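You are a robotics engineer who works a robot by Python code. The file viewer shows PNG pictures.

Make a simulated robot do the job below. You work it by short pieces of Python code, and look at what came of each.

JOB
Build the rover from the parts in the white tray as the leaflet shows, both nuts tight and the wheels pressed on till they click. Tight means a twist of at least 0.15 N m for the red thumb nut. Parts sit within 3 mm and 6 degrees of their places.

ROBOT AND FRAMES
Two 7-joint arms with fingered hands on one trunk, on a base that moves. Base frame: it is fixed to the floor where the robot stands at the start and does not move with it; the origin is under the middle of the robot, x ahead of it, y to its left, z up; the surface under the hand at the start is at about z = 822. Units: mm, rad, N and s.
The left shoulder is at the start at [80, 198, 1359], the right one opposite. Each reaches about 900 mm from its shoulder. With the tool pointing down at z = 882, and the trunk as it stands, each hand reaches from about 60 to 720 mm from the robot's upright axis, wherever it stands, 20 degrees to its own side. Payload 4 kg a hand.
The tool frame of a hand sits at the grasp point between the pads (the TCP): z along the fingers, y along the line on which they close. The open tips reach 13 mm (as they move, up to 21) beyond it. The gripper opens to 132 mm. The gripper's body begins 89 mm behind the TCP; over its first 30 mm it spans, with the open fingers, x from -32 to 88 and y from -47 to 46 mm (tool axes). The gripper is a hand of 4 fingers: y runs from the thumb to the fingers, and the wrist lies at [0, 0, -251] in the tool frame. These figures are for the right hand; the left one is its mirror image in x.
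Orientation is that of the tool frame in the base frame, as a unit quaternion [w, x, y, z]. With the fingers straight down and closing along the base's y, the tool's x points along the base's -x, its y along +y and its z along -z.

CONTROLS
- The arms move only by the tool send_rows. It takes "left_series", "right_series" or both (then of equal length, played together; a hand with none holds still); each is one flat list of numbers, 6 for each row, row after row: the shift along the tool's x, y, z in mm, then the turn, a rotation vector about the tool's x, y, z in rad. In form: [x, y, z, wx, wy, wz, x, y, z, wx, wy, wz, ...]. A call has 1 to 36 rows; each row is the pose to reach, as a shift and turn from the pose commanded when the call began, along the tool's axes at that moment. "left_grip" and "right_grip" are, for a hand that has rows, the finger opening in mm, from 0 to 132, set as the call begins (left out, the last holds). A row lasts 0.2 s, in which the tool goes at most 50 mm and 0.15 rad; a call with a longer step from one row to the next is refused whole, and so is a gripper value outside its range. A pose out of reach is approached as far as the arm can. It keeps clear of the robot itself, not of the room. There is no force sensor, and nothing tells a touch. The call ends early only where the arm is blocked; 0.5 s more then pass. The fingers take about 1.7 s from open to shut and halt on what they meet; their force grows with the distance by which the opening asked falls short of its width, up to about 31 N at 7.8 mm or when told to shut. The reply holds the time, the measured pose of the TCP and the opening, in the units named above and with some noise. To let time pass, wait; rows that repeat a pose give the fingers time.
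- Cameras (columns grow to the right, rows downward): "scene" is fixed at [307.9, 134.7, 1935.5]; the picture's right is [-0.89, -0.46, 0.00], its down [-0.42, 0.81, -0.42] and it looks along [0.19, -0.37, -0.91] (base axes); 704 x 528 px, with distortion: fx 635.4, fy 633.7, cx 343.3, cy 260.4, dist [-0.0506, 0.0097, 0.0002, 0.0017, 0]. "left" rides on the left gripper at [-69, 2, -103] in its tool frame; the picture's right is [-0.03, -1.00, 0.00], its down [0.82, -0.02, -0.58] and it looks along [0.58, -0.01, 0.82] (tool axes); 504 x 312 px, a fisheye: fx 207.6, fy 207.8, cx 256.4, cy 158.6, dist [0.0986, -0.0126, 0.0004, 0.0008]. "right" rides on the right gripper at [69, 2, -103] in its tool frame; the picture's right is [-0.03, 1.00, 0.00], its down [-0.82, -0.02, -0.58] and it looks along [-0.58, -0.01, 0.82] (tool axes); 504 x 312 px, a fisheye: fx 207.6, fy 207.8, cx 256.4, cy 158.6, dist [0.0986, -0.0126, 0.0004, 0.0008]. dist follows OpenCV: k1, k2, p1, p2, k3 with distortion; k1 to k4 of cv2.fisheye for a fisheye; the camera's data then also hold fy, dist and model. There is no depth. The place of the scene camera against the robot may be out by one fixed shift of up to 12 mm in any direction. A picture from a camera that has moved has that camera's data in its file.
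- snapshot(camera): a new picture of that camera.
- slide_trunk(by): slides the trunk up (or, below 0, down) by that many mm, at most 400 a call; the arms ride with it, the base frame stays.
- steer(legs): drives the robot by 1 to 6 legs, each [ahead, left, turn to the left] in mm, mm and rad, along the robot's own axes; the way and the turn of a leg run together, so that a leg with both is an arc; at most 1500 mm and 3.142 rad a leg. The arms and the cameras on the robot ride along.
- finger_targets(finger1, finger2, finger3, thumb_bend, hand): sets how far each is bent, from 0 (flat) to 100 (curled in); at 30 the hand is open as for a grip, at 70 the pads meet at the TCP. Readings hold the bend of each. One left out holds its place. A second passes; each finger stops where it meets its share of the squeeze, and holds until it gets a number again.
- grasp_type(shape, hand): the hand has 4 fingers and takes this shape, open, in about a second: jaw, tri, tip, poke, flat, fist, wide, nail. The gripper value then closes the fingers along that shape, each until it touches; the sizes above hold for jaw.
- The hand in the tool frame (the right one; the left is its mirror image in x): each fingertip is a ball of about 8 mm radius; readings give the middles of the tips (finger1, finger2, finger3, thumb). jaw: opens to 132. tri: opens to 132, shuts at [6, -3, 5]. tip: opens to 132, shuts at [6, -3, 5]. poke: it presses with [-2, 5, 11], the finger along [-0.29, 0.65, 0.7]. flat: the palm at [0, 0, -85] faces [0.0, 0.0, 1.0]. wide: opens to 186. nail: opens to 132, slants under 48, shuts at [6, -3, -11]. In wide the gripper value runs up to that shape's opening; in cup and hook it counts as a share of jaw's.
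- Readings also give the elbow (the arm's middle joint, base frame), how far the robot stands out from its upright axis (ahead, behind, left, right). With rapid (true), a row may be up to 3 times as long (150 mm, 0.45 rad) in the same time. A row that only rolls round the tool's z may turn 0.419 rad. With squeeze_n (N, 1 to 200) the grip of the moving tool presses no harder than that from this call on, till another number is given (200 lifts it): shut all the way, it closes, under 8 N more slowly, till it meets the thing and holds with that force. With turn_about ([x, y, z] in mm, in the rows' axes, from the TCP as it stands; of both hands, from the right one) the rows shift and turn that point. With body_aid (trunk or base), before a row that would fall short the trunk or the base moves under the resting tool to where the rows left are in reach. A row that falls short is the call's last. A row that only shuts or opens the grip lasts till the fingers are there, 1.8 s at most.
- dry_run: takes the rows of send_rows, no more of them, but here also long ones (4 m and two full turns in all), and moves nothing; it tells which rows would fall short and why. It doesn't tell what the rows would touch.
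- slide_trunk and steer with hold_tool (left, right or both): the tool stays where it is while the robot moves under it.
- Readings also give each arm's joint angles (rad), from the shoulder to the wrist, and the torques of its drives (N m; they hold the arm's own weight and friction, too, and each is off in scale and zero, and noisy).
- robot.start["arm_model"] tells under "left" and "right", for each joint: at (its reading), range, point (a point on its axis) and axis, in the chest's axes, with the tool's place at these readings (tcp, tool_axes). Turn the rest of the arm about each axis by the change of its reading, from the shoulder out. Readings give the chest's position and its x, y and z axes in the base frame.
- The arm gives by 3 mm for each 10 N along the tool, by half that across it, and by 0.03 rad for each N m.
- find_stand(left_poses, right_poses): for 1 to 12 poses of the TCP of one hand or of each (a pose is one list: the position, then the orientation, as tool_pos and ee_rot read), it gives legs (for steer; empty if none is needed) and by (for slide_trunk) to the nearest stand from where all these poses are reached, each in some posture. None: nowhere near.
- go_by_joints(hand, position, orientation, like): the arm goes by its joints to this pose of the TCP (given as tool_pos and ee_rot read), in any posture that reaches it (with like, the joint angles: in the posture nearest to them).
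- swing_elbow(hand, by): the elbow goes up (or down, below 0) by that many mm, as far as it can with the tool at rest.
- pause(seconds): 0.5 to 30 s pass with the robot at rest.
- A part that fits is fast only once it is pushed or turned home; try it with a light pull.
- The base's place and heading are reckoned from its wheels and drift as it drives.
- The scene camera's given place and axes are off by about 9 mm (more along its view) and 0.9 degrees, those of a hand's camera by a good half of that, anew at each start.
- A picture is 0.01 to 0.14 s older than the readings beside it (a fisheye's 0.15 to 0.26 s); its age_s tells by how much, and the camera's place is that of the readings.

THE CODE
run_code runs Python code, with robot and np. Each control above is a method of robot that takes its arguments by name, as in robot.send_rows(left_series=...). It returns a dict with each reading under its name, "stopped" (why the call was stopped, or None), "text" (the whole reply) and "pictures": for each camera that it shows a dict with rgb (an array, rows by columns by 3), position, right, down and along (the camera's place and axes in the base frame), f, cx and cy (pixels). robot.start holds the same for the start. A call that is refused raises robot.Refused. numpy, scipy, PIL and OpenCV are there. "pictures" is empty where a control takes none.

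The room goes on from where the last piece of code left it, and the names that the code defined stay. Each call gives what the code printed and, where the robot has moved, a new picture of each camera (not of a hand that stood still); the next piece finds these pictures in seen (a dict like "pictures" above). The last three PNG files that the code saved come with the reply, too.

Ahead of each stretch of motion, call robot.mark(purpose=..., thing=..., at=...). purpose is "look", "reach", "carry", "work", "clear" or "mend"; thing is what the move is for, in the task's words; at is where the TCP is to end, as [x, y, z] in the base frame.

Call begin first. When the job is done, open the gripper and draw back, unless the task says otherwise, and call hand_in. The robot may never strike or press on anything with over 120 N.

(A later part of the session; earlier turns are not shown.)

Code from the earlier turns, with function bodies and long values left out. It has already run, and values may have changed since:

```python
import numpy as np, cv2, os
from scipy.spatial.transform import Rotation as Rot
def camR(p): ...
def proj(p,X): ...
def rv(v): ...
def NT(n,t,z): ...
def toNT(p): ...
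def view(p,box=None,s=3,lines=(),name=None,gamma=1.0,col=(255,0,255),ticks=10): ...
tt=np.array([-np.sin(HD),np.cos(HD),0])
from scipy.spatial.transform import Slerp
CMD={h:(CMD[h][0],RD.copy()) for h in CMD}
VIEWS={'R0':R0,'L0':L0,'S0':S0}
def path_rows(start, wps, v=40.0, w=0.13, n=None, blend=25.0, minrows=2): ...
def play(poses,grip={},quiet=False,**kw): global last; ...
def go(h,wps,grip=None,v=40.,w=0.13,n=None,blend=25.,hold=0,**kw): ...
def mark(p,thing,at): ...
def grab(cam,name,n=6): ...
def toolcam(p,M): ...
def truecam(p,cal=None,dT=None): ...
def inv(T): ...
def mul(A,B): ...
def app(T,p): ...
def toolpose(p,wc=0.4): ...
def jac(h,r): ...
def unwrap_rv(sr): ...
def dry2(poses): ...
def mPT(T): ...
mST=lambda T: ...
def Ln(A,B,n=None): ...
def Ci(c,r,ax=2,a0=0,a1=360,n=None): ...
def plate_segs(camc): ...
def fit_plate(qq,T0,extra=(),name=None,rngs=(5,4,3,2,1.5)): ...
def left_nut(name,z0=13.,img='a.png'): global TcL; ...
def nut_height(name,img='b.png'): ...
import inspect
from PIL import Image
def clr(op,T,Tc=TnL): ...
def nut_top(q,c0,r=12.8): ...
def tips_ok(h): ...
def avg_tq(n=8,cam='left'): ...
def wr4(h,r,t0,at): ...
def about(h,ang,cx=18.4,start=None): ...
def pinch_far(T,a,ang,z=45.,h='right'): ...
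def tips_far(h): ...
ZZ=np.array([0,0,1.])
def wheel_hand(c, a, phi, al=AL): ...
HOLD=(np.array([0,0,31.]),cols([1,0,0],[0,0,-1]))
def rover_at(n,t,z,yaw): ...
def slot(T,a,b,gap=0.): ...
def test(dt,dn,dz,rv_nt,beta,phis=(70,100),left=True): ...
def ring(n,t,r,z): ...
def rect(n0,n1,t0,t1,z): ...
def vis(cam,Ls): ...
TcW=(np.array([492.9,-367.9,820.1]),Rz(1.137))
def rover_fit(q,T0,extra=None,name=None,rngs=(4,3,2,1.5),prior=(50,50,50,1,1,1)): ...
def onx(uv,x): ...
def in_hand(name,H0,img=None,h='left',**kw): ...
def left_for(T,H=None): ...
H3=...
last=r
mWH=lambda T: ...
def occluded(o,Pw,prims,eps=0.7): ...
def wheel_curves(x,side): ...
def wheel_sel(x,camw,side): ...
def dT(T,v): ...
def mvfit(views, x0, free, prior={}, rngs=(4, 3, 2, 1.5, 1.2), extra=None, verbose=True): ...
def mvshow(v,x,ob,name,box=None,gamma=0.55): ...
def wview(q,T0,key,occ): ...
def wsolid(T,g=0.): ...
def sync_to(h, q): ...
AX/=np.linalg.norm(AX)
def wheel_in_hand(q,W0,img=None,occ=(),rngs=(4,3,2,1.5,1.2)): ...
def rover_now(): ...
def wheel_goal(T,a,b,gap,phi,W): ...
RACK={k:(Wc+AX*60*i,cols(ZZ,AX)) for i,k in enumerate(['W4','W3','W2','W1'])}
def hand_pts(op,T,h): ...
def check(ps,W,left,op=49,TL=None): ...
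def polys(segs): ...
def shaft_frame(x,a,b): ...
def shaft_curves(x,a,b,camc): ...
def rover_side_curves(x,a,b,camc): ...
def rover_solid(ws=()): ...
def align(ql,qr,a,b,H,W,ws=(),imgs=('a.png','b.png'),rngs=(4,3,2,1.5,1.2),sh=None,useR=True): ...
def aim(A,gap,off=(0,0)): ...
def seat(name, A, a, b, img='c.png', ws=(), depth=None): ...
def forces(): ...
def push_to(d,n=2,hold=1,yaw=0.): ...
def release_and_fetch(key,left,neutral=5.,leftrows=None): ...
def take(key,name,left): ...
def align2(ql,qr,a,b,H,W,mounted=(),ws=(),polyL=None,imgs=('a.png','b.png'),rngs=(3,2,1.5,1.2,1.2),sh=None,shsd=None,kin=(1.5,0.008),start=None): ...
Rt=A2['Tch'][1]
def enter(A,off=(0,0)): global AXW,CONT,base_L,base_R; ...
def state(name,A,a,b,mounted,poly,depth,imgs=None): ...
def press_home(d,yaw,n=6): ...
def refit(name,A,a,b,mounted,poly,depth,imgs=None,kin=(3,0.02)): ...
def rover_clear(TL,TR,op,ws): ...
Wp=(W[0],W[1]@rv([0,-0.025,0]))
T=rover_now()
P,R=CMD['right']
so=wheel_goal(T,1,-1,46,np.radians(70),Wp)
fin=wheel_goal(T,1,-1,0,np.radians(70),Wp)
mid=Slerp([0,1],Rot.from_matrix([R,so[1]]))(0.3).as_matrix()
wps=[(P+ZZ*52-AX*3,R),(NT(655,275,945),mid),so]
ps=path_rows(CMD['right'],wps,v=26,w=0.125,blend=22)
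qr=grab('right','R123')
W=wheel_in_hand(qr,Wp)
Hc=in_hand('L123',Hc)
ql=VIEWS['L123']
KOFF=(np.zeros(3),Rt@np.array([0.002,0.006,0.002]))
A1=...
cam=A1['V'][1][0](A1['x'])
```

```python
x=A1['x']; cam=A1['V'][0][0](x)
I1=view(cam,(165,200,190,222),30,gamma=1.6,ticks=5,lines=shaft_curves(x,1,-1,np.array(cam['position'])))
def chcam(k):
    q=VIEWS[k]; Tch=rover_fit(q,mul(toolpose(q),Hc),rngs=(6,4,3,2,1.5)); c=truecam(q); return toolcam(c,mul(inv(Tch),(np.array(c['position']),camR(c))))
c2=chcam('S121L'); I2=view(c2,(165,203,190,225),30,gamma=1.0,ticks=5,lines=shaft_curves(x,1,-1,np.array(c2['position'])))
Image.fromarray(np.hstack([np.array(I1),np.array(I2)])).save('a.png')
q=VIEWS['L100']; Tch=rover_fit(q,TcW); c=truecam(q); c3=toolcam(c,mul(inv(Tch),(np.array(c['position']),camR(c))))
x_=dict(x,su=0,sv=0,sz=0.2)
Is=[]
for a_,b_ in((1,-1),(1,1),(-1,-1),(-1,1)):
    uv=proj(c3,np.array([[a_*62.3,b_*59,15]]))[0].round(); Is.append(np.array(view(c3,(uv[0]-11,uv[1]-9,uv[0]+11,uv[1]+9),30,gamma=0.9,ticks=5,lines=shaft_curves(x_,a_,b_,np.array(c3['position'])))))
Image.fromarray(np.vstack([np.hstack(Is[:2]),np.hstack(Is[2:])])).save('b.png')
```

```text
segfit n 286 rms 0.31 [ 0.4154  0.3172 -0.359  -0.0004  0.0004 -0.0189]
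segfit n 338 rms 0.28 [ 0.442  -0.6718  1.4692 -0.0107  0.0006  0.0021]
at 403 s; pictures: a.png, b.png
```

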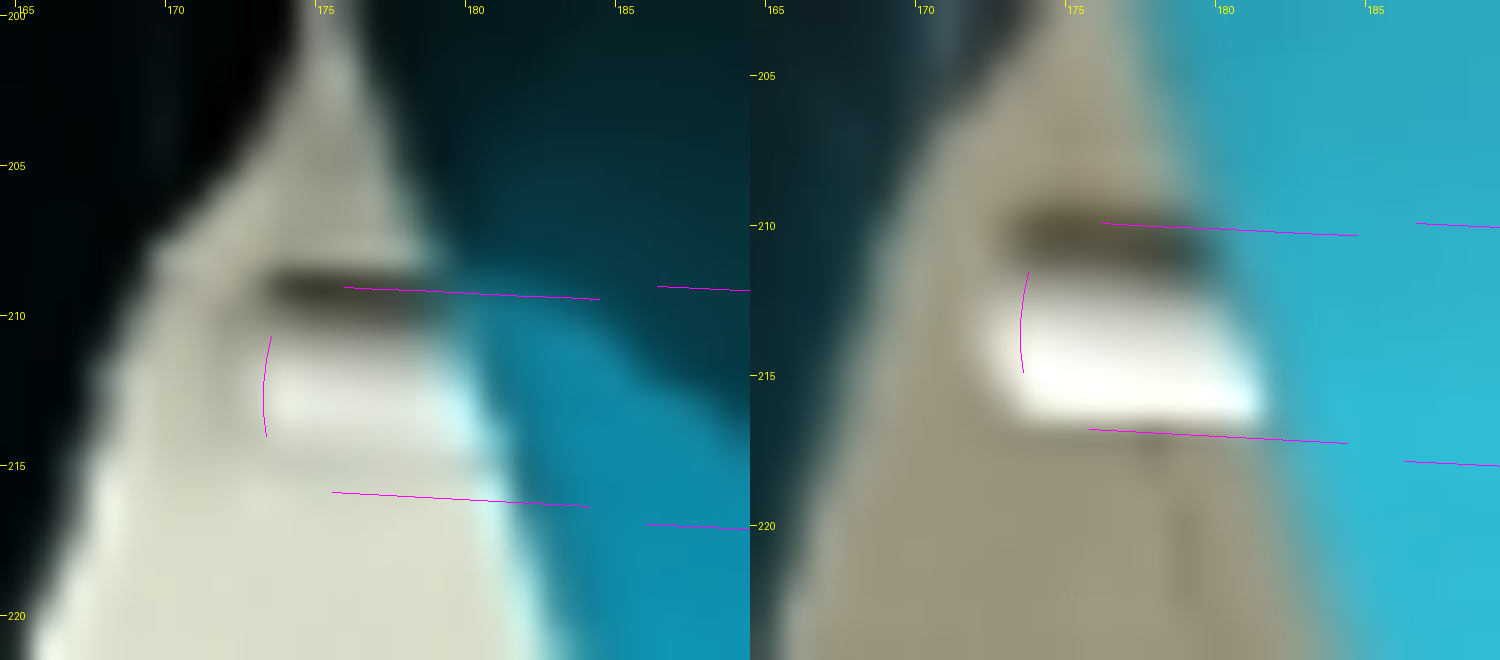

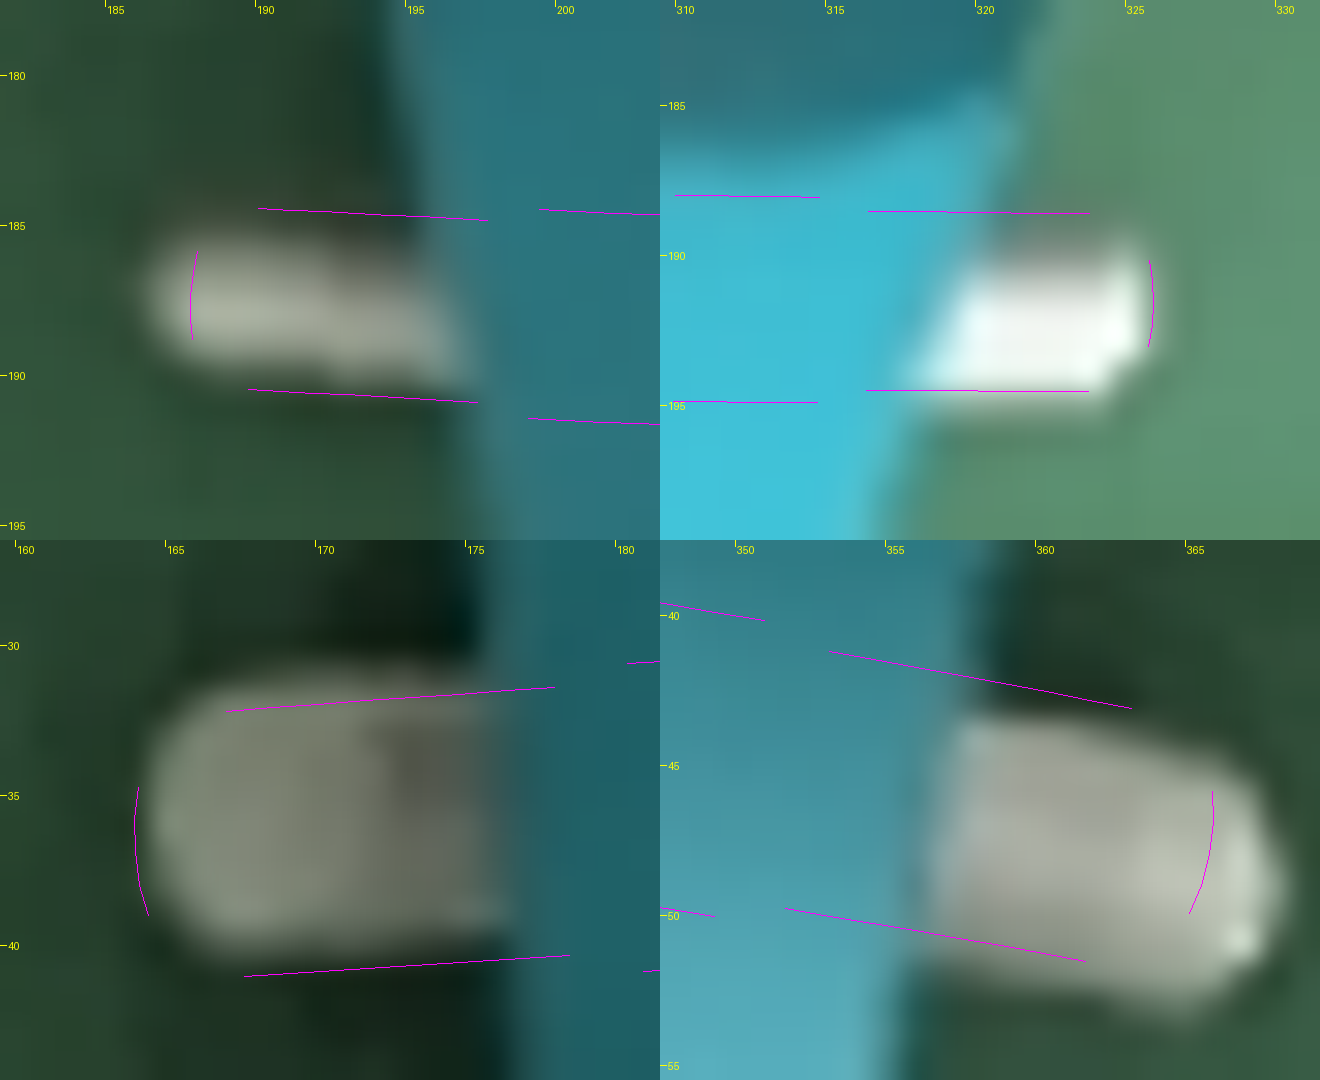

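```python
def shaft_curves(x,a,b,camc):
    S=shaft_frame(x,a,b); c=app(inv(S),camc); az=np.arctan2(c[1],c[0]); segs=[]
    for r,z0,z1,n in((x['sr1'],0.8,5.4,5),(x['srr'],7.,14.2,8)):
        d=np.arccos(r/np.hypot(c[0],c[1]))
        for s_ in(1,-1): e=np.array([r*np.cos(az+s_*d),r*np.sin(az+s_*d),0]); segs.append(Ln(e+[0,0,z0],e+[0,0,z1],n))
    mid=np.degrees(az)+(0 if c[2]<15.5 else 180); segs.append(Ci((0,0,15.5),x['srt'],2,mid-35,mid+35,5))
    if c[2]>15.5: segs.append(Ci((0,0,0.),x['sr1'],2,np.degrees(az)-40,np.degrees(az)+40,5))
    return [s_@S[1].T+S[0] for s_ in segs]
src=inspect.getsource(align2).replace("            if poly is not None:\n","            if poly is not None:\n                ns=sum(len(s_) for s_ in shaft_curves(x,a,b,c0)); m[n1-ns:n1]=~occluded(o,P[n1-ns:n1],rover_solid()+xf([Cyl('w',(0,0,0),2,7,-12.6,13.2)],Ts[0])+[Box('g',(-90,-51.2,27),(90,51.2,30.5))],eps=2.5)\n").replace('def align2','def align3')
exec(src)
K_=KOFF; KOFF=(Rt@np.array([-1.15,1.5,-1.05]),Rt@np.array([0.005,0.012,0.002]))
Aa=align3(VIEWS['L108'],VIEWS['R108'],-1,1,H3,(np.array([0.01,0.89,2.93]),rv([0,0.3606,0])),imgs=None,sh=dict(su=0.64,sv=1.05),rngs=(4,3,2,1.5,1.2,1.2))
cam=Aa['V'][1][0](Aa['x']); I1=view(cam,(250,72,272,102),30,gamma=0.8,ticks=5,lines=shaft_curves(Aa['x'],-1,1,np.array(cam['position'])))
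KOFF=K_
A1=align3(ql,qr,1,-1,Hc,W,ws=[(1,1),(-1,1)],polyL=[(135,183),(139,179),(143,182),(143,188),(139,191)],rngs=(3,2,1.5,1.2,1.2),kin=(2,0.008),sh=dict(su=-0.6,sv=1.1),shsd=dict(su=0.4,sv=0.35))
cam=A1['V'][1][0](A1['x']); I2=view(cam,(250,72,272,102),30,gamma=0.8,ticks=5,lines=shaft_curves(A1['x'],1,-1,np.array(cam['position'])))
Image.fromarray(np.hstack([np.array(I1),np.array(I2)])).save('c.png'); mvshow(A1['V'][0],A1['x'],A1['obs'][0],'a.png',box=(120,165,200,245))
```

```text
segfit n 283 rms 0.30 [ 0.1726  0.019   0.1371 -0.0011  0.0018 -0.0049]
rms [(483, 0.25), (312, 0.26)] Lx=-0.002±0.15 Ly=-0.047±0.099 Lz=0.082±0.068 La=-0.000±0.00083 Lb=0.000±0.0014 Lc=-0.000±0.00078 Wx=0.170±0.1 Wy=-0.016±0.17 Wz=0.134±0.13 Wa=-0.006±0.0028 Wb=0.001±0.0029 Rx=-0.036±0.14 Ry=-0.069±0.046 Rz=0.026±0.1 Ra=0.007±0.0019 Rb=-0.002±0.002 Rc=0.000±0.002 su=0.622±0.16 sv=1.251±0.18 sz=0.242±0.13 sa=-0.001±0.0095 cv=-0.408±0.38 cz0=0.600±0.17
bore from shaft tip: along 33.75, aside u -2.40 z -1.60; wheel axis error u -0.0321 z 0.0010; hub face |v| 97.91 | vs joints [ 0.1 -0.2 -0. ] [ 0.0008 -0.0003 -0.0003]
segfit n 285 rms 0.32 [-0.0009 -0.0004 -0.0006 -0.      0.0001  0.    ]
rms [(255, 0.27), (321, 0.25)] Lx=0.090±0.15 Ly=-0.035±0.095 Lz=0.009±0.065 La=-0.000±0.00086 Lb=-0.001±0.0013 Lc=-0.000±0.00078 Wx=-1.303±0.66 Wy=-1.626±0.27 Wz=-0.467±0.57 Wa=-0.005±0.0041 Wb=-0.002±0.0073 Rx=-0.008±0.14 Ry=0.011±0.047 Rz=0.018±0.099 Ra=0.000±0.0027 Rb=-0.001±0.0024 Rc=0.001±0.0025 su=-0.737±0.27 sv=0.744±0.22 sz=0.164±0.15 sa=-0.000±0.0098 cv=-0.354±0.38 cz0=0.457±0.19
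bore from shaft tip: along 37.16, aside u 2.08 z -1.84; wheel axis error u -0.0030 z 0.0025; hub face |v| 100.81 | vs joints [ 0.7 -0.4 -2. ] [ 0.0027  0.0008 -0.0044]
at 403 s; pictures: b.png, c.png, a.png
```

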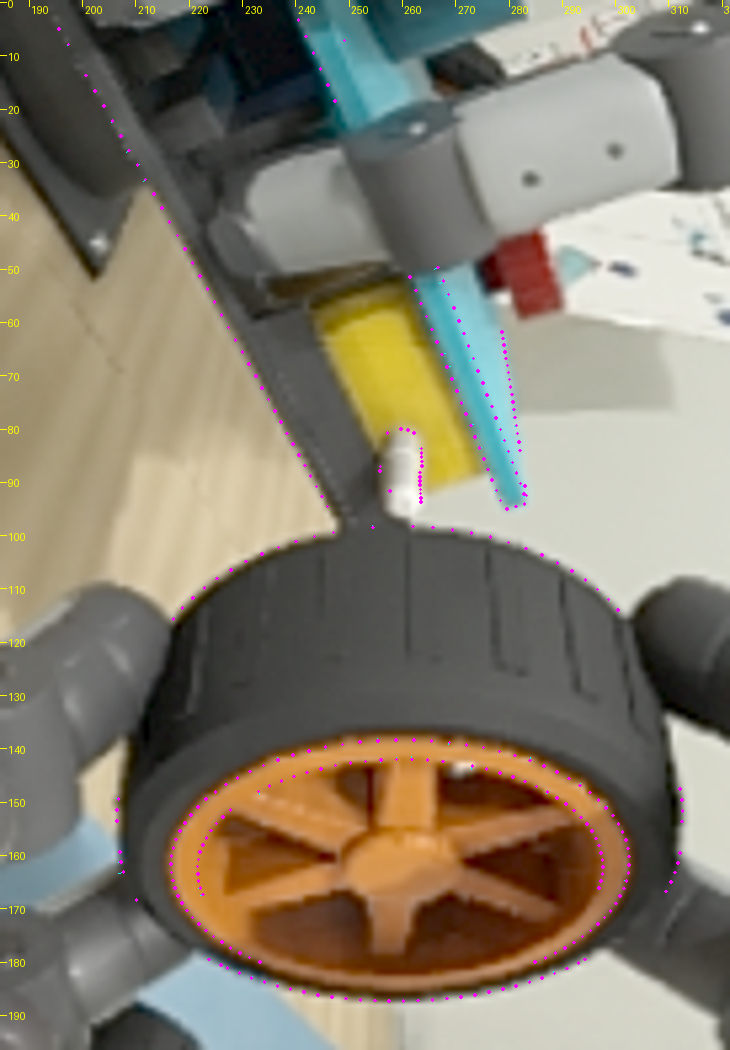

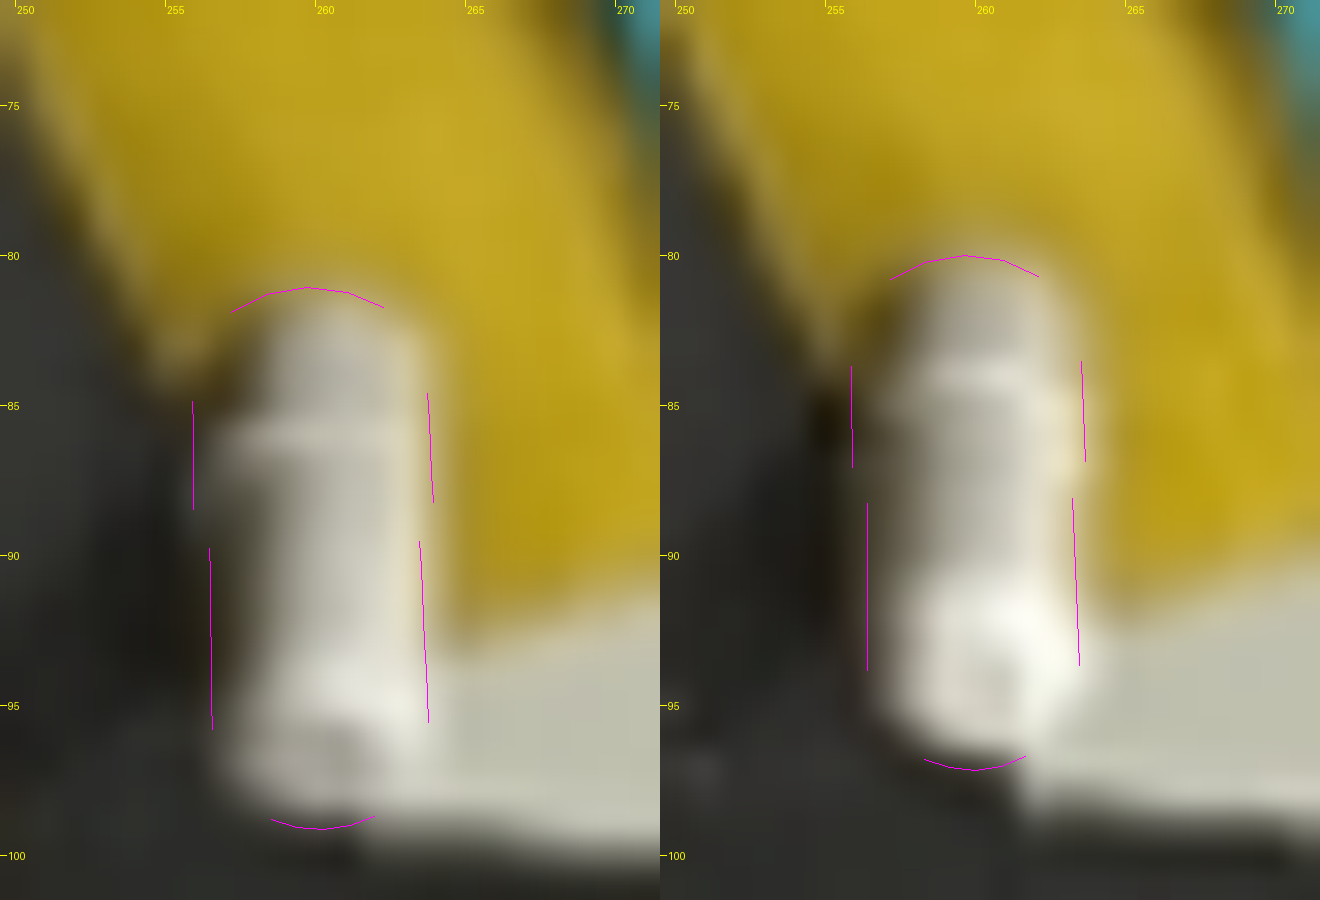

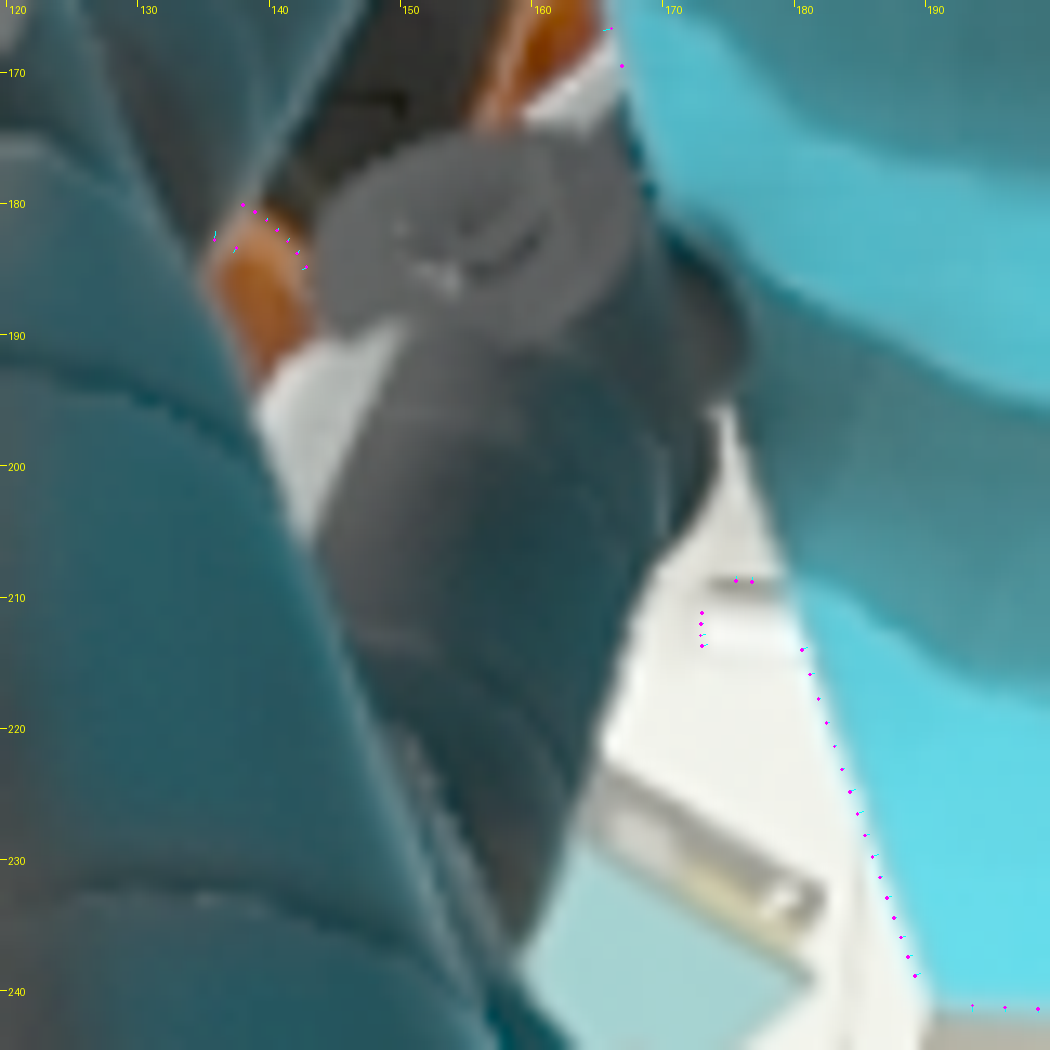

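```python
g=aim(A1,4.); mark('carry','wheel',g[0]); c0_=CMD['right']
go('right',g,v=12,hold=2,quiet=True)
qr=grab('right','R124'); ql=grab('left','L124'); FREE=dict(last)
W=wheel_in_hand(qr,A1['Win']); shf={k:A1['x'][k] for k in('su','sv','sz','cz0','cv')}
st=mul(A1['TR'],mul(inv(c0_),CMD['right']))
view(ql,(145,185,205,255),16,name='c.png',gamma=0.55)
POLY3=[(174.5,199),(172,207),(168,210),(160,238),(163,254),(186,254),(187,238)]
A2=align3(ql,qr,1,-1,A1['H'],W,ws=[(1,1),(-1,1)],sh=shf,shsd=dict(su=0.3,sv=0.3,sz=0.15,cz0=0.15),start=st,polyL=POLY3,kin=(2,0.008))
mvshow(A2['V'][0],A2['x'],A2['obs'][0],'a.png',box=(145,185,205,255))
```

```text
rms [(197, 0.23)] Ax=0.167±0.15 Ay=-0.172±0.047 Az=-0.131±0.1 Aa=-0.002±0.0027 Ab=-0.006±0.0023
wheel in tool [0.51 0.23 3.22] tilt 0.3522 side 0.0037
segfit n 285 rms 0.31 [ 0.0115 -0.038   0.0091 -0.0006 -0.0015  0.0001]
rms [(340, 0.26), (248, 0.26)] Lx=0.015±0.14 Ly=-0.021±0.093 Lz=0.038±0.066 La=-0.000±0.00084 Lb=-0.000±0.0013 Lc=-0.000±0.00075 Wx=-0.649±0.4 Wy=-0.073±0.15 Wz=0.761±0.19 Wa=-0.000±0.0041 Wb=0.013±0.0048 Rx=0.008±0.14 Ry=-0.012±0.048 Rz=0.005±0.1 Ra=0.001±0.0026 Rb=-0.000±0.0022 Rc=-0.001±0.0033 su=-0.790±0.24 sv=0.744±0.3 sz=0.147±0.14 sa=-0.001±0.0096 cv=-0.446±0.31 cz0=0.485±0.13
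bore from shaft tip: along 3.37, aside u 0.36 z -0.32; wheel axis error u -0.0055 z 0.0039; hub face |v| 67.02 | vs joints [ 0.9 -0.9 -2.2] [ 0.003  -0.0001  0.0037]
at 405 s; pictures: scene, right, c.png, b.png, a.png
```

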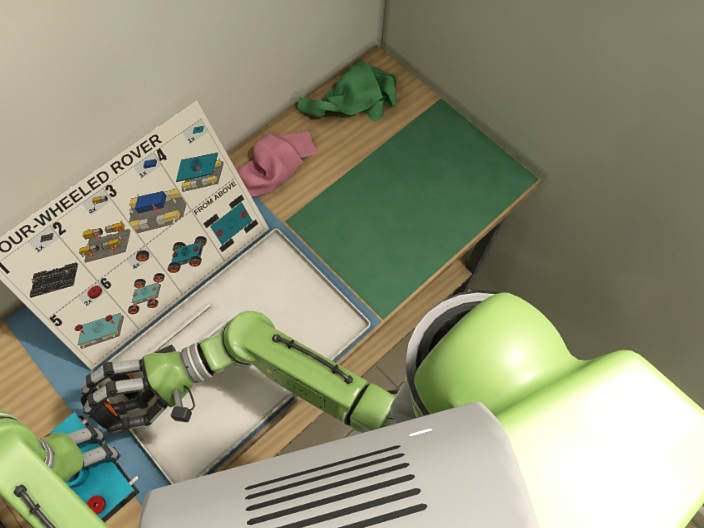

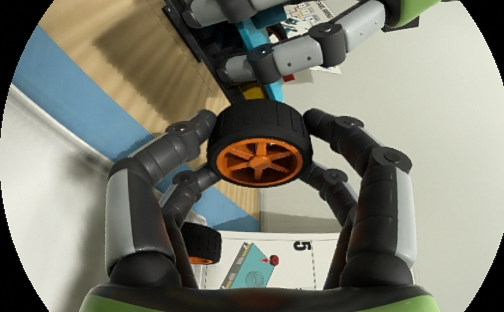

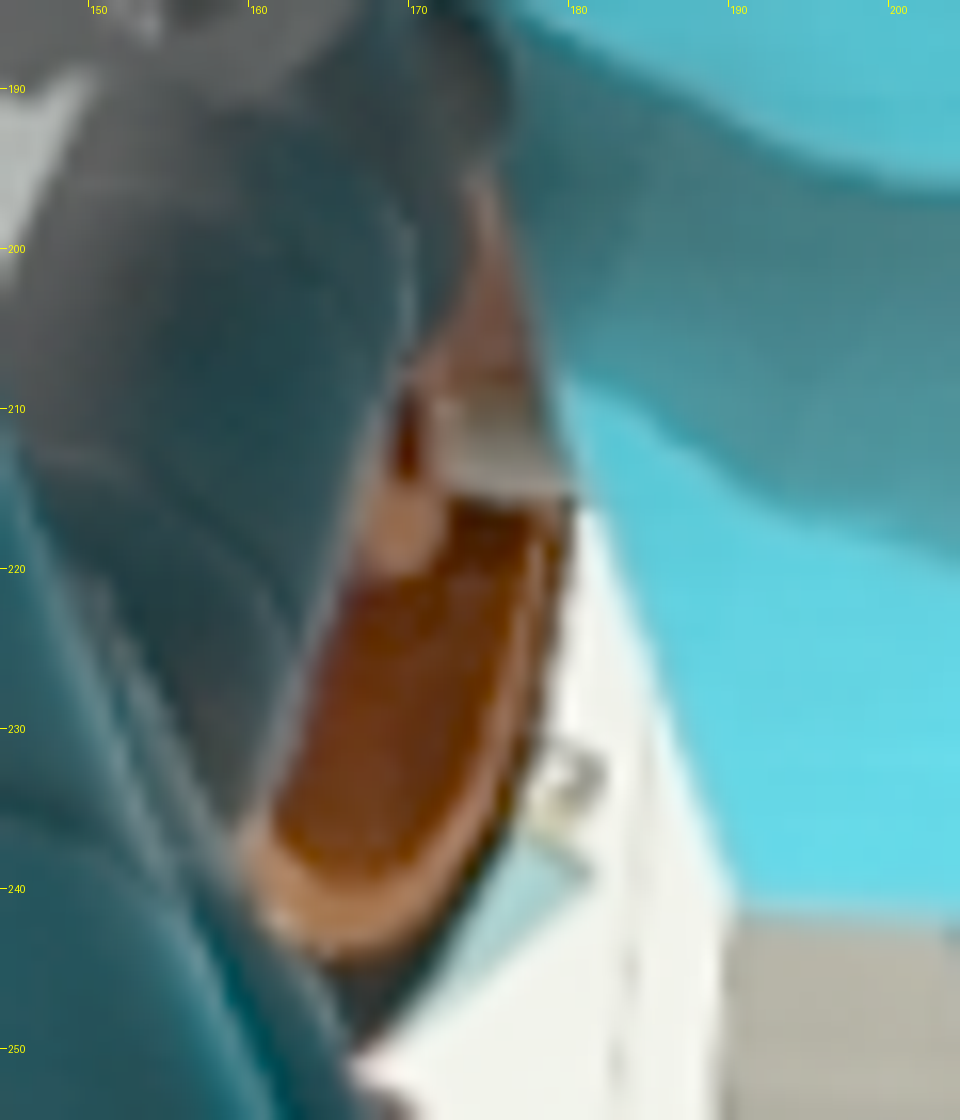

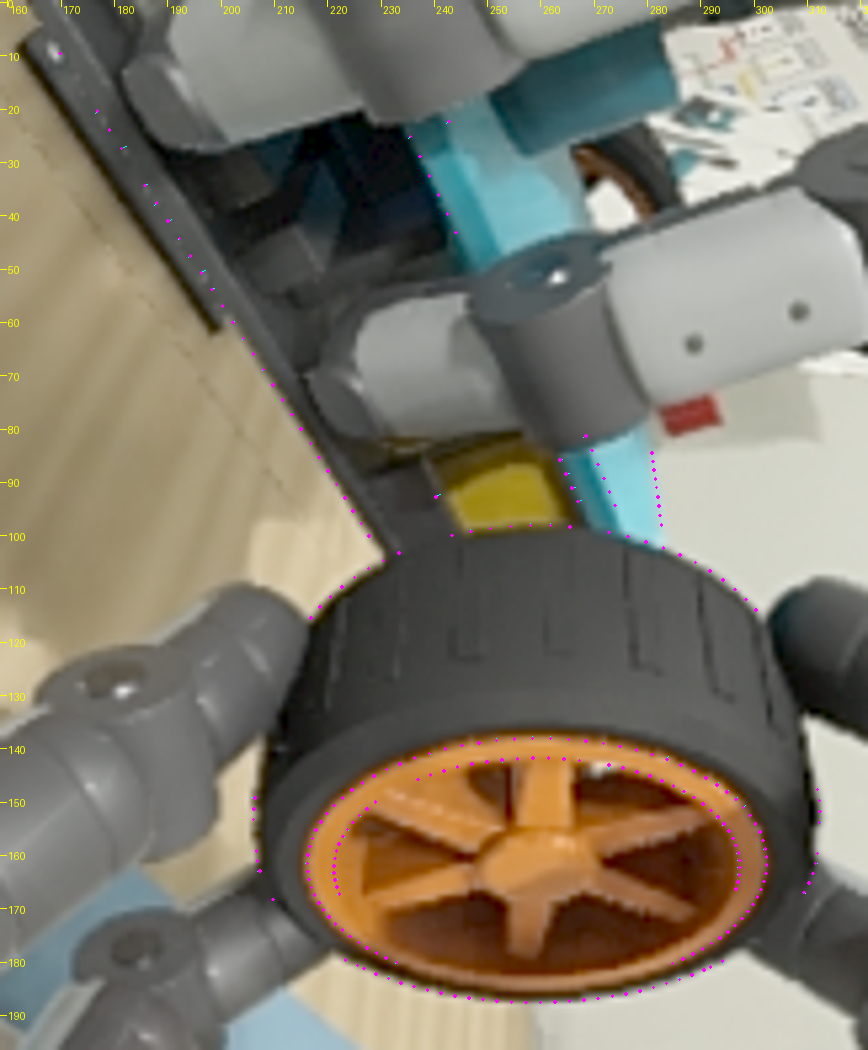

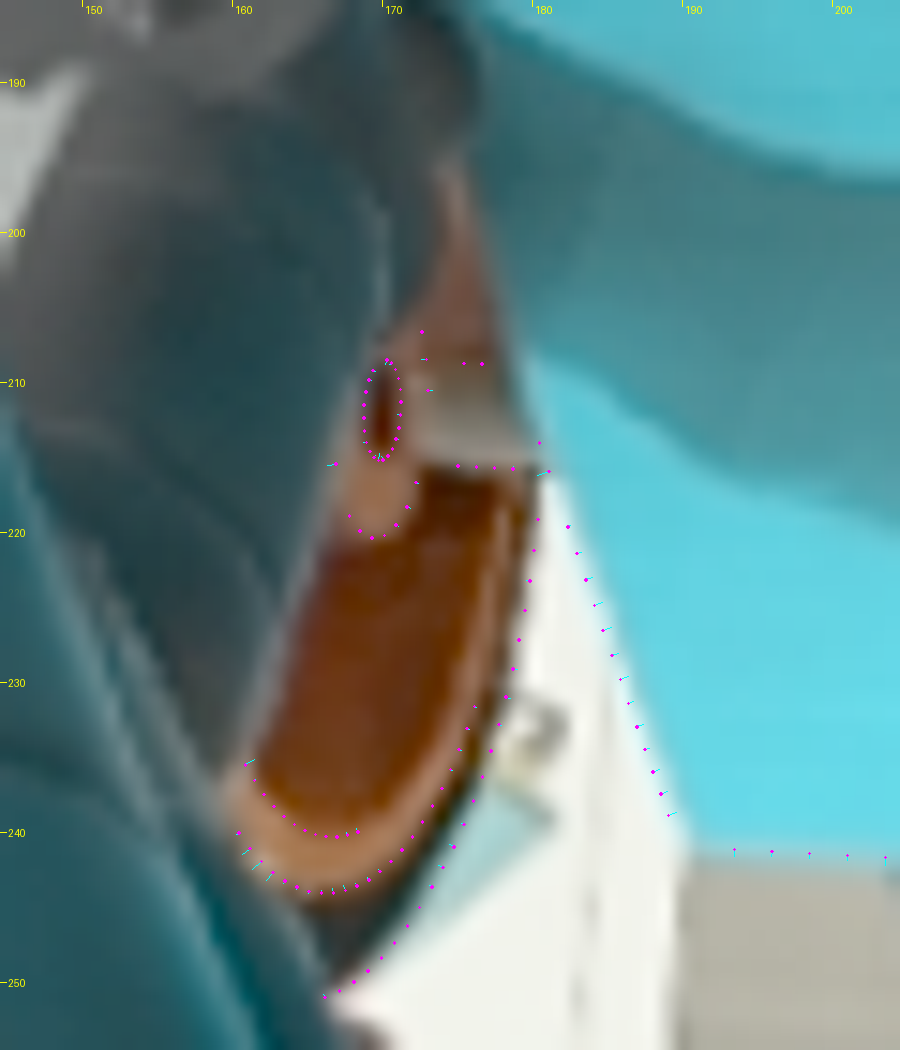

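```python
def state3(name,A,a,b,ws,poly,depth,imgs=None,mounted=()):
    qr=grab('right',name+'R'); ql=grab('left',name+'L'); Wn=wheel_in_hand(qr,A['Win']); S=A['S']
    Tw=(app(S,np.array([0,0,15.5-depth+A['x']['hz']])),A['W'][1])
    H_=mul(inv(toolpose(ql)),rover_fit(ql,mul(toolpose(ql),A['H']),rngs=(8,6,4,3)))
    B=align3(ql,qr,a,b,H_,Wn,ws=ws,mounted=mounted,sh={k:A['x'][k] for k in('su','sv','sz','cz0','cv')},shsd=dict(su=0.01,sv=0.01,sz=0.01,sa=0.001,cz0=0.15),start=mul(Tw,inv(Wn)),polyL=poly,imgs=imgs,rngs=(3,2,1.5,1.2),kin=(3,0.02))
    print('   rover in hand',B['TL'][0].round(1),Rot.from_matrix(HOLD[1]@B['H'][1]).as_rotvec().round(3)); return B
fr,fl=enter(A2)
if fr[1]<2.2 and not last['stopped']:
    fr,fl=press_home(21.,-0.05)
    B=state3('S125',A2,1,-1,[(1,1),(-1,1)],[(176,210),(170,210),(162,238),(165,254),(186,254),(185,238)],9.8)
    if not last['stopped']:
        fr,fl=press_home(1.,0.,n=5)
        B=state3('S126',B,1,-1,[(1,1),(-1,1)],[(176,210),(168,210),(160,238),(163,254),(190,254),(187,238)],9.5,imgs=('a.png','b.png'))
        mvshow(B['V'][0],B['x'],B['obs'][0],'a.png',box=(145,185,205,255))
```

```text
t 406.5 None force right [ 0.7  1.3 -0.4] left [-0.6  0.3  0.3]
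push 21.0 t 408.3 None force right [ 1.9 17.8 -0.5] left [ -0.4 -14.6  -0.5]
rms [(192, 0.25)] Ax=0.036±0.16 Ay=0.068±0.046 Az=-0.734±0.1 Aa=0.002±0.0027 Ab=-0.012±0.0024
wheel in tool [0.28 0.3  2.52] tilt 0.3408 side 0.0034
segfit n 290 rms 0.52 [-0.0157  4.6854 -0.1682  0.0161  0.0117 -0.0007]
segfit n 283 rms 0.28 [-0.0083 -0.0067 -0.0109  0.     -0.0005  0.0003]
rms [(249, 0.25), (207, 0.26)] Lx=0.020±0.14 Ly=-0.032±0.092 Lz=0.009±0.062 La=-0.000±0.00082 Lb=-0.000±0.0012 Lc=-0.000±0.00077 Wx=1.940±2.4 Wy=2.796±0.96 Wz=0.645±0.39 Wa=0.064±0.013 Wb=-0.012±0.017 Rx=-0.004±0.16 Ry=-0.003±0.049 Rz=0.009±0.11 Ra=-0.000±0.0028 Rb=-0.001±0.0024 Rc=-0.023±0.0084 su=-0.790±0.01 sv=0.744±0.01 sz=0.147±0.01 sa=0.000±0.001 cv=-0.693±0.36 cz0=0.543±0.14
bore from shaft tip: along -10.40, aside u -1.11 z 2.50; wheel axis error u -0.0153 z -0.0601; hub face |v| 53.24 | vs joints [ 1.  -0.1  0.1] [-0.0208 -0.0299  0.04  ]
   rover in hand [ 1.   0.9 22.1] [-0.011  0.008  0.017]
push 1.0 t 409.6 None force right [ 2.5 -7.6  0.2] left [-4.4  8.3 -0.1]
rms [(191, 0.24)] Ax=0.011±0.16 Ay=-0.079±0.048 Az=1.017±0.11 Aa=-0.003±0.0028 Ab=-0.016±0.0025
wheel in tool [0.63 0.23 3.46] tilt 0.3254 side 0.0058
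segfit n 295 rms 0.59 [ 0.1086 -2.1847 -0.0147 -0.0168  0.0036  0.0051]
segfit n 285 rms 0.29 [-0.0116 -0.0218 -0.006  -0.0001 -0.0004  0.0002]
rms [(298, 0.24), (206, 0.25)] Lx=-0.035±0.14 Ly=-0.025±0.096 Lz=0.012±0.063 La=-0.000±0.00086 Lb=0.000±0.0012 Lc=-0.000±0.00077 Wx=-1.658±0.87 Wy=-0.147±0.27 Wz=-0.381±0.24 Wa=-0.056±0.0095 Wb=-0.017±0.008 Rx=0.018±0.16 Ry=-0.005±0.049 Rz=0.015±0.11 Ra=0.001±0.0028 Rb=-0.001±0.0025 Rc=-0.013±0.007 su=-0.790±0.01 sv=0.744±0.01 sz=0.147±0.01 sa=-0.000±0.001 cv=-0.831±0.37 cz0=0.583±0.14
bore from shaft tip: along -9.10, aside u 1.78 z -0.84; wheel axis error u 0.0196 z -0.0130; hub face |v| 54.55 | vs joints [ 3.6 -0.2 -3.7] [ 0.0096 -0.0345  0.0057]
   rover in hand [ 0.7  3.2 22.1] [-0.008  0.014 -0.   ]
at 410 s; pictures: scene, right, b.png, a.png
```

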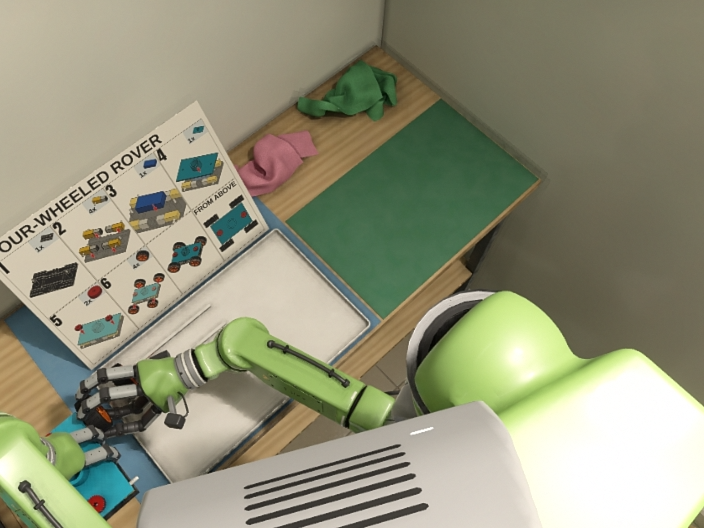

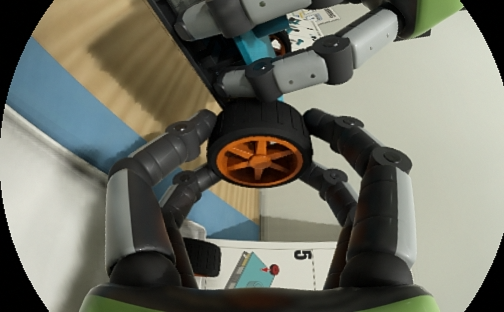

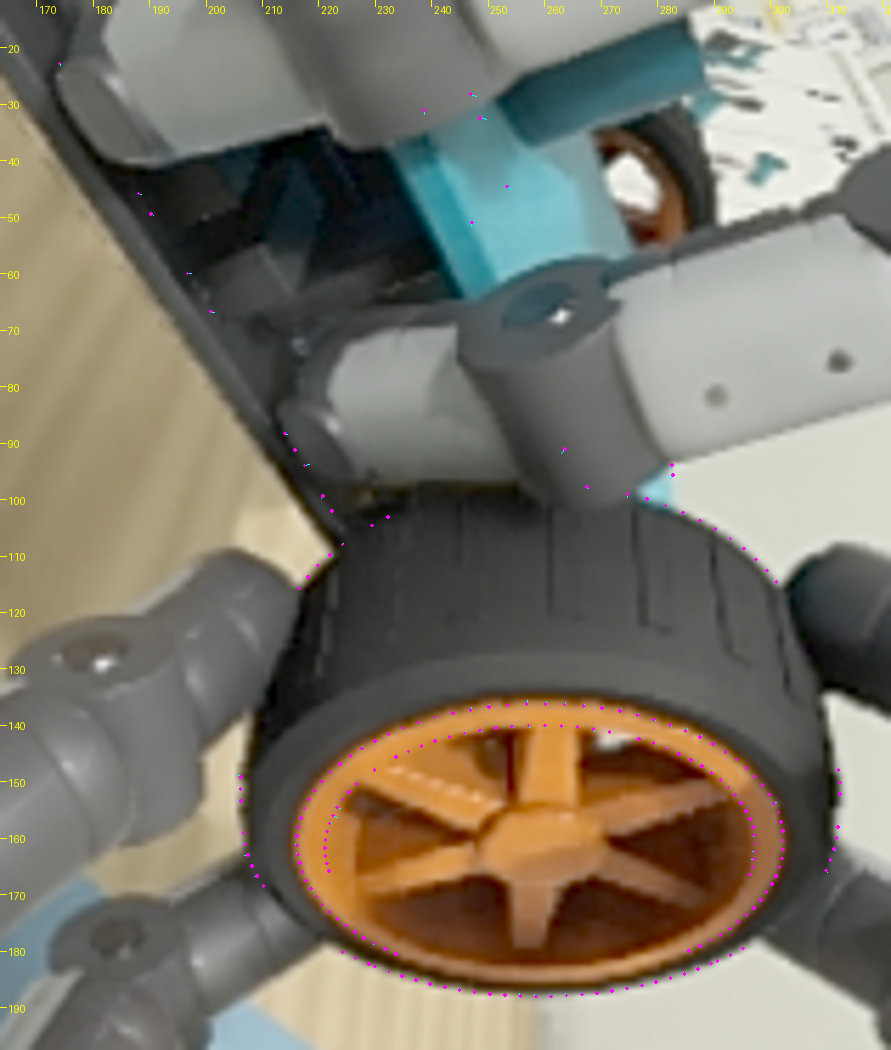

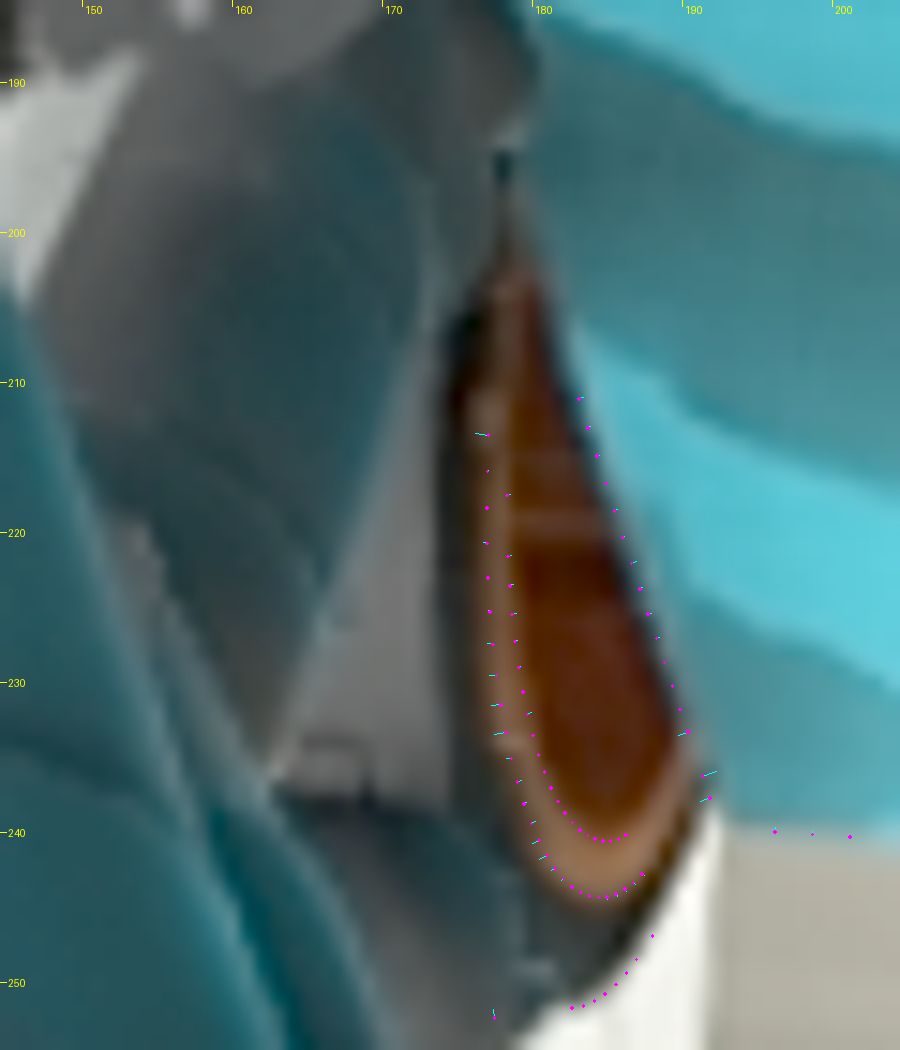

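```python
Hc=B['H']; RACK['W1']=(RACK['W1'][0]+ZZ*0.1+AX*0.2,RACK['W1'][1])
rows,pre=release_and_fetch('W1',['W1'],neutral=6.5)
print([int(rover_clear(CMD['left'],R_,64,[(1,1),(-1,1),(1,-1)])) for R_ in rows+[wheel_hand(RACK['W1'][0],AX,0.)]])
r=dry2({'right':rows})
```

```text
rack [28, 25, 24, 25, 27, 29, 32, 34, 38, 42, 37, 24, 20, 14, 13]
left hand [21, 33, 46, 50, 54, 59, 63, 68, 72, 76, 81, 90, 101, 112, 116]
lowest [887, 888, 889, 890, 890, 892, 893, 895, 897, 898, 898, 883, 864, 849, 844]
[-1, -1, -1, -1, 2, 15, 21, 26, 31, 36, 42, 47, 52, 57, 61, 64, 68, 70, 70, 44]
every row is in reach
at 410 s; pictures: scene
```

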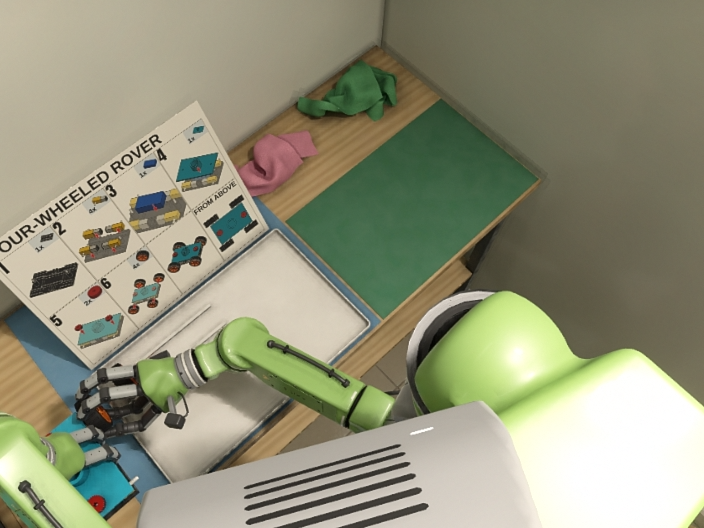

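```python
mark('reach','wheel',pre[0])
play({'right':rows},{'right':64})
Hc=in_hand('L127',Hc); view(VIEWS['L127'],None,2.6,name='c.png',gamma=0.6,ticks=20)
if not last['stopped']: W=take('W1','R127',[])
Wp=(W[0],W[1]@rv([0,-0.025,0])); T=rover_now(); P,R=CMD['right']; PH=np.radians(100)
so=wheel_goal(T,-1,-1,46,PH,Wp); fin=wheel_goal(T,-1,-1,0,PH,Wp)
mid=Slerp([0,1],Rot.from_matrix([R,so[1]]))(0.25).as_matrix()
wps=[(P+ZZ*30-AX*5,R),(NT(635,318,915),mid),so]
ps=path_rows(CMD['right'],wps,v=28,w=0.13,blend=22); check(ps+[fin],W,[])
print([int(rover_clear(CMD['left'],R_,50,[(1,1),(-1,1),(1,-1)])) for R_ in ps],[round(toNT(mul(R_,W)[0])[1]) for R_ in ps])
r=dry2({'right':ps+path_rows(so,[fin,(fin[0]+tt*15,fin[1])])})
```

```text
right NT [683.5 291.7 871.8] err [-0.2 -1.   0.8] rot [0.001 0.003 0.004] open 64.8 q [-0.02 -0.04  0.81  0.6   1.67 -1.76  0.36]
t 413.6 stopped None chest z 1344.5
segfit n 289 rms 0.26 [-0.1693  0.3647  0.0171  0.0028  0.0032  0.0047]
tool in chassis [ 0.8   2.91 22.11] tilt [-0.0045  0.0186  0.0023] world [577.4 460.9 930.8] [ 0.031 -0.019  0.999]
tips in chassis [[-17.8, -47.6, 17.1], [19.1, -48.1, 16.0], [19.2, 47.3, 16.2], [-16.4, 53.4, 17.0]]
rms [(226, 0.13)] Ax=-2.521±0.18 Ay=0.588±0.049 Az=-1.650±0.14 Aa=-0.007±0.0031 Ab=-0.010±0.0029
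wheel in tool [ 3.88  1.05 42.57] tilt 0.4435 side 0.0113
wheel at [684.6 331.5 856.3] [ 0.016  1.    -0.01 ]
[[18.4, 32.7, 5.1], [-18.7, 30.7, 4.3], [-17.1, -32.4, 4.1], [19.0, -34.2, 5.5]] 50.8
rms [(204, 0.15)] Ax=2.639±0.13 Ay=-1.403±0.043 Az=0.791±0.088 Aa=-0.003±0.0025 Ab=-0.003±0.0022
wheel in tool [ 3.04 -0.6   2.53] tilt 0.3875 side 0.0033
rack [999, 999, 999, 999, 999, 999, 999, 999, 999, 999, 999, 999, 999, 999, 999, 999, 999, 999]
left hand [98, 89, 81, 76, 72, 71, 68, 59, 52, 48, 47, 43, 43, 47, 51, 52, 53, 17]
lowest [838, 856, 865, 869, 873, 876, 876, 875, 875, 875, 875, 875, 876, 878, 880, 879, 876, 877]
[44, 38, 38, 40, 41, 40, 38, 35, 33, 35, 42, 42, 39, 37, 35, 33, 32] [330, 327, 325, 324, 322, 323, 325, 328, 330, 333, 335, 338, 341, 343, 346, 348, 348]
every row is in reach
at 417 s; pictures: scene, right, c.png, a.png, b.png
```

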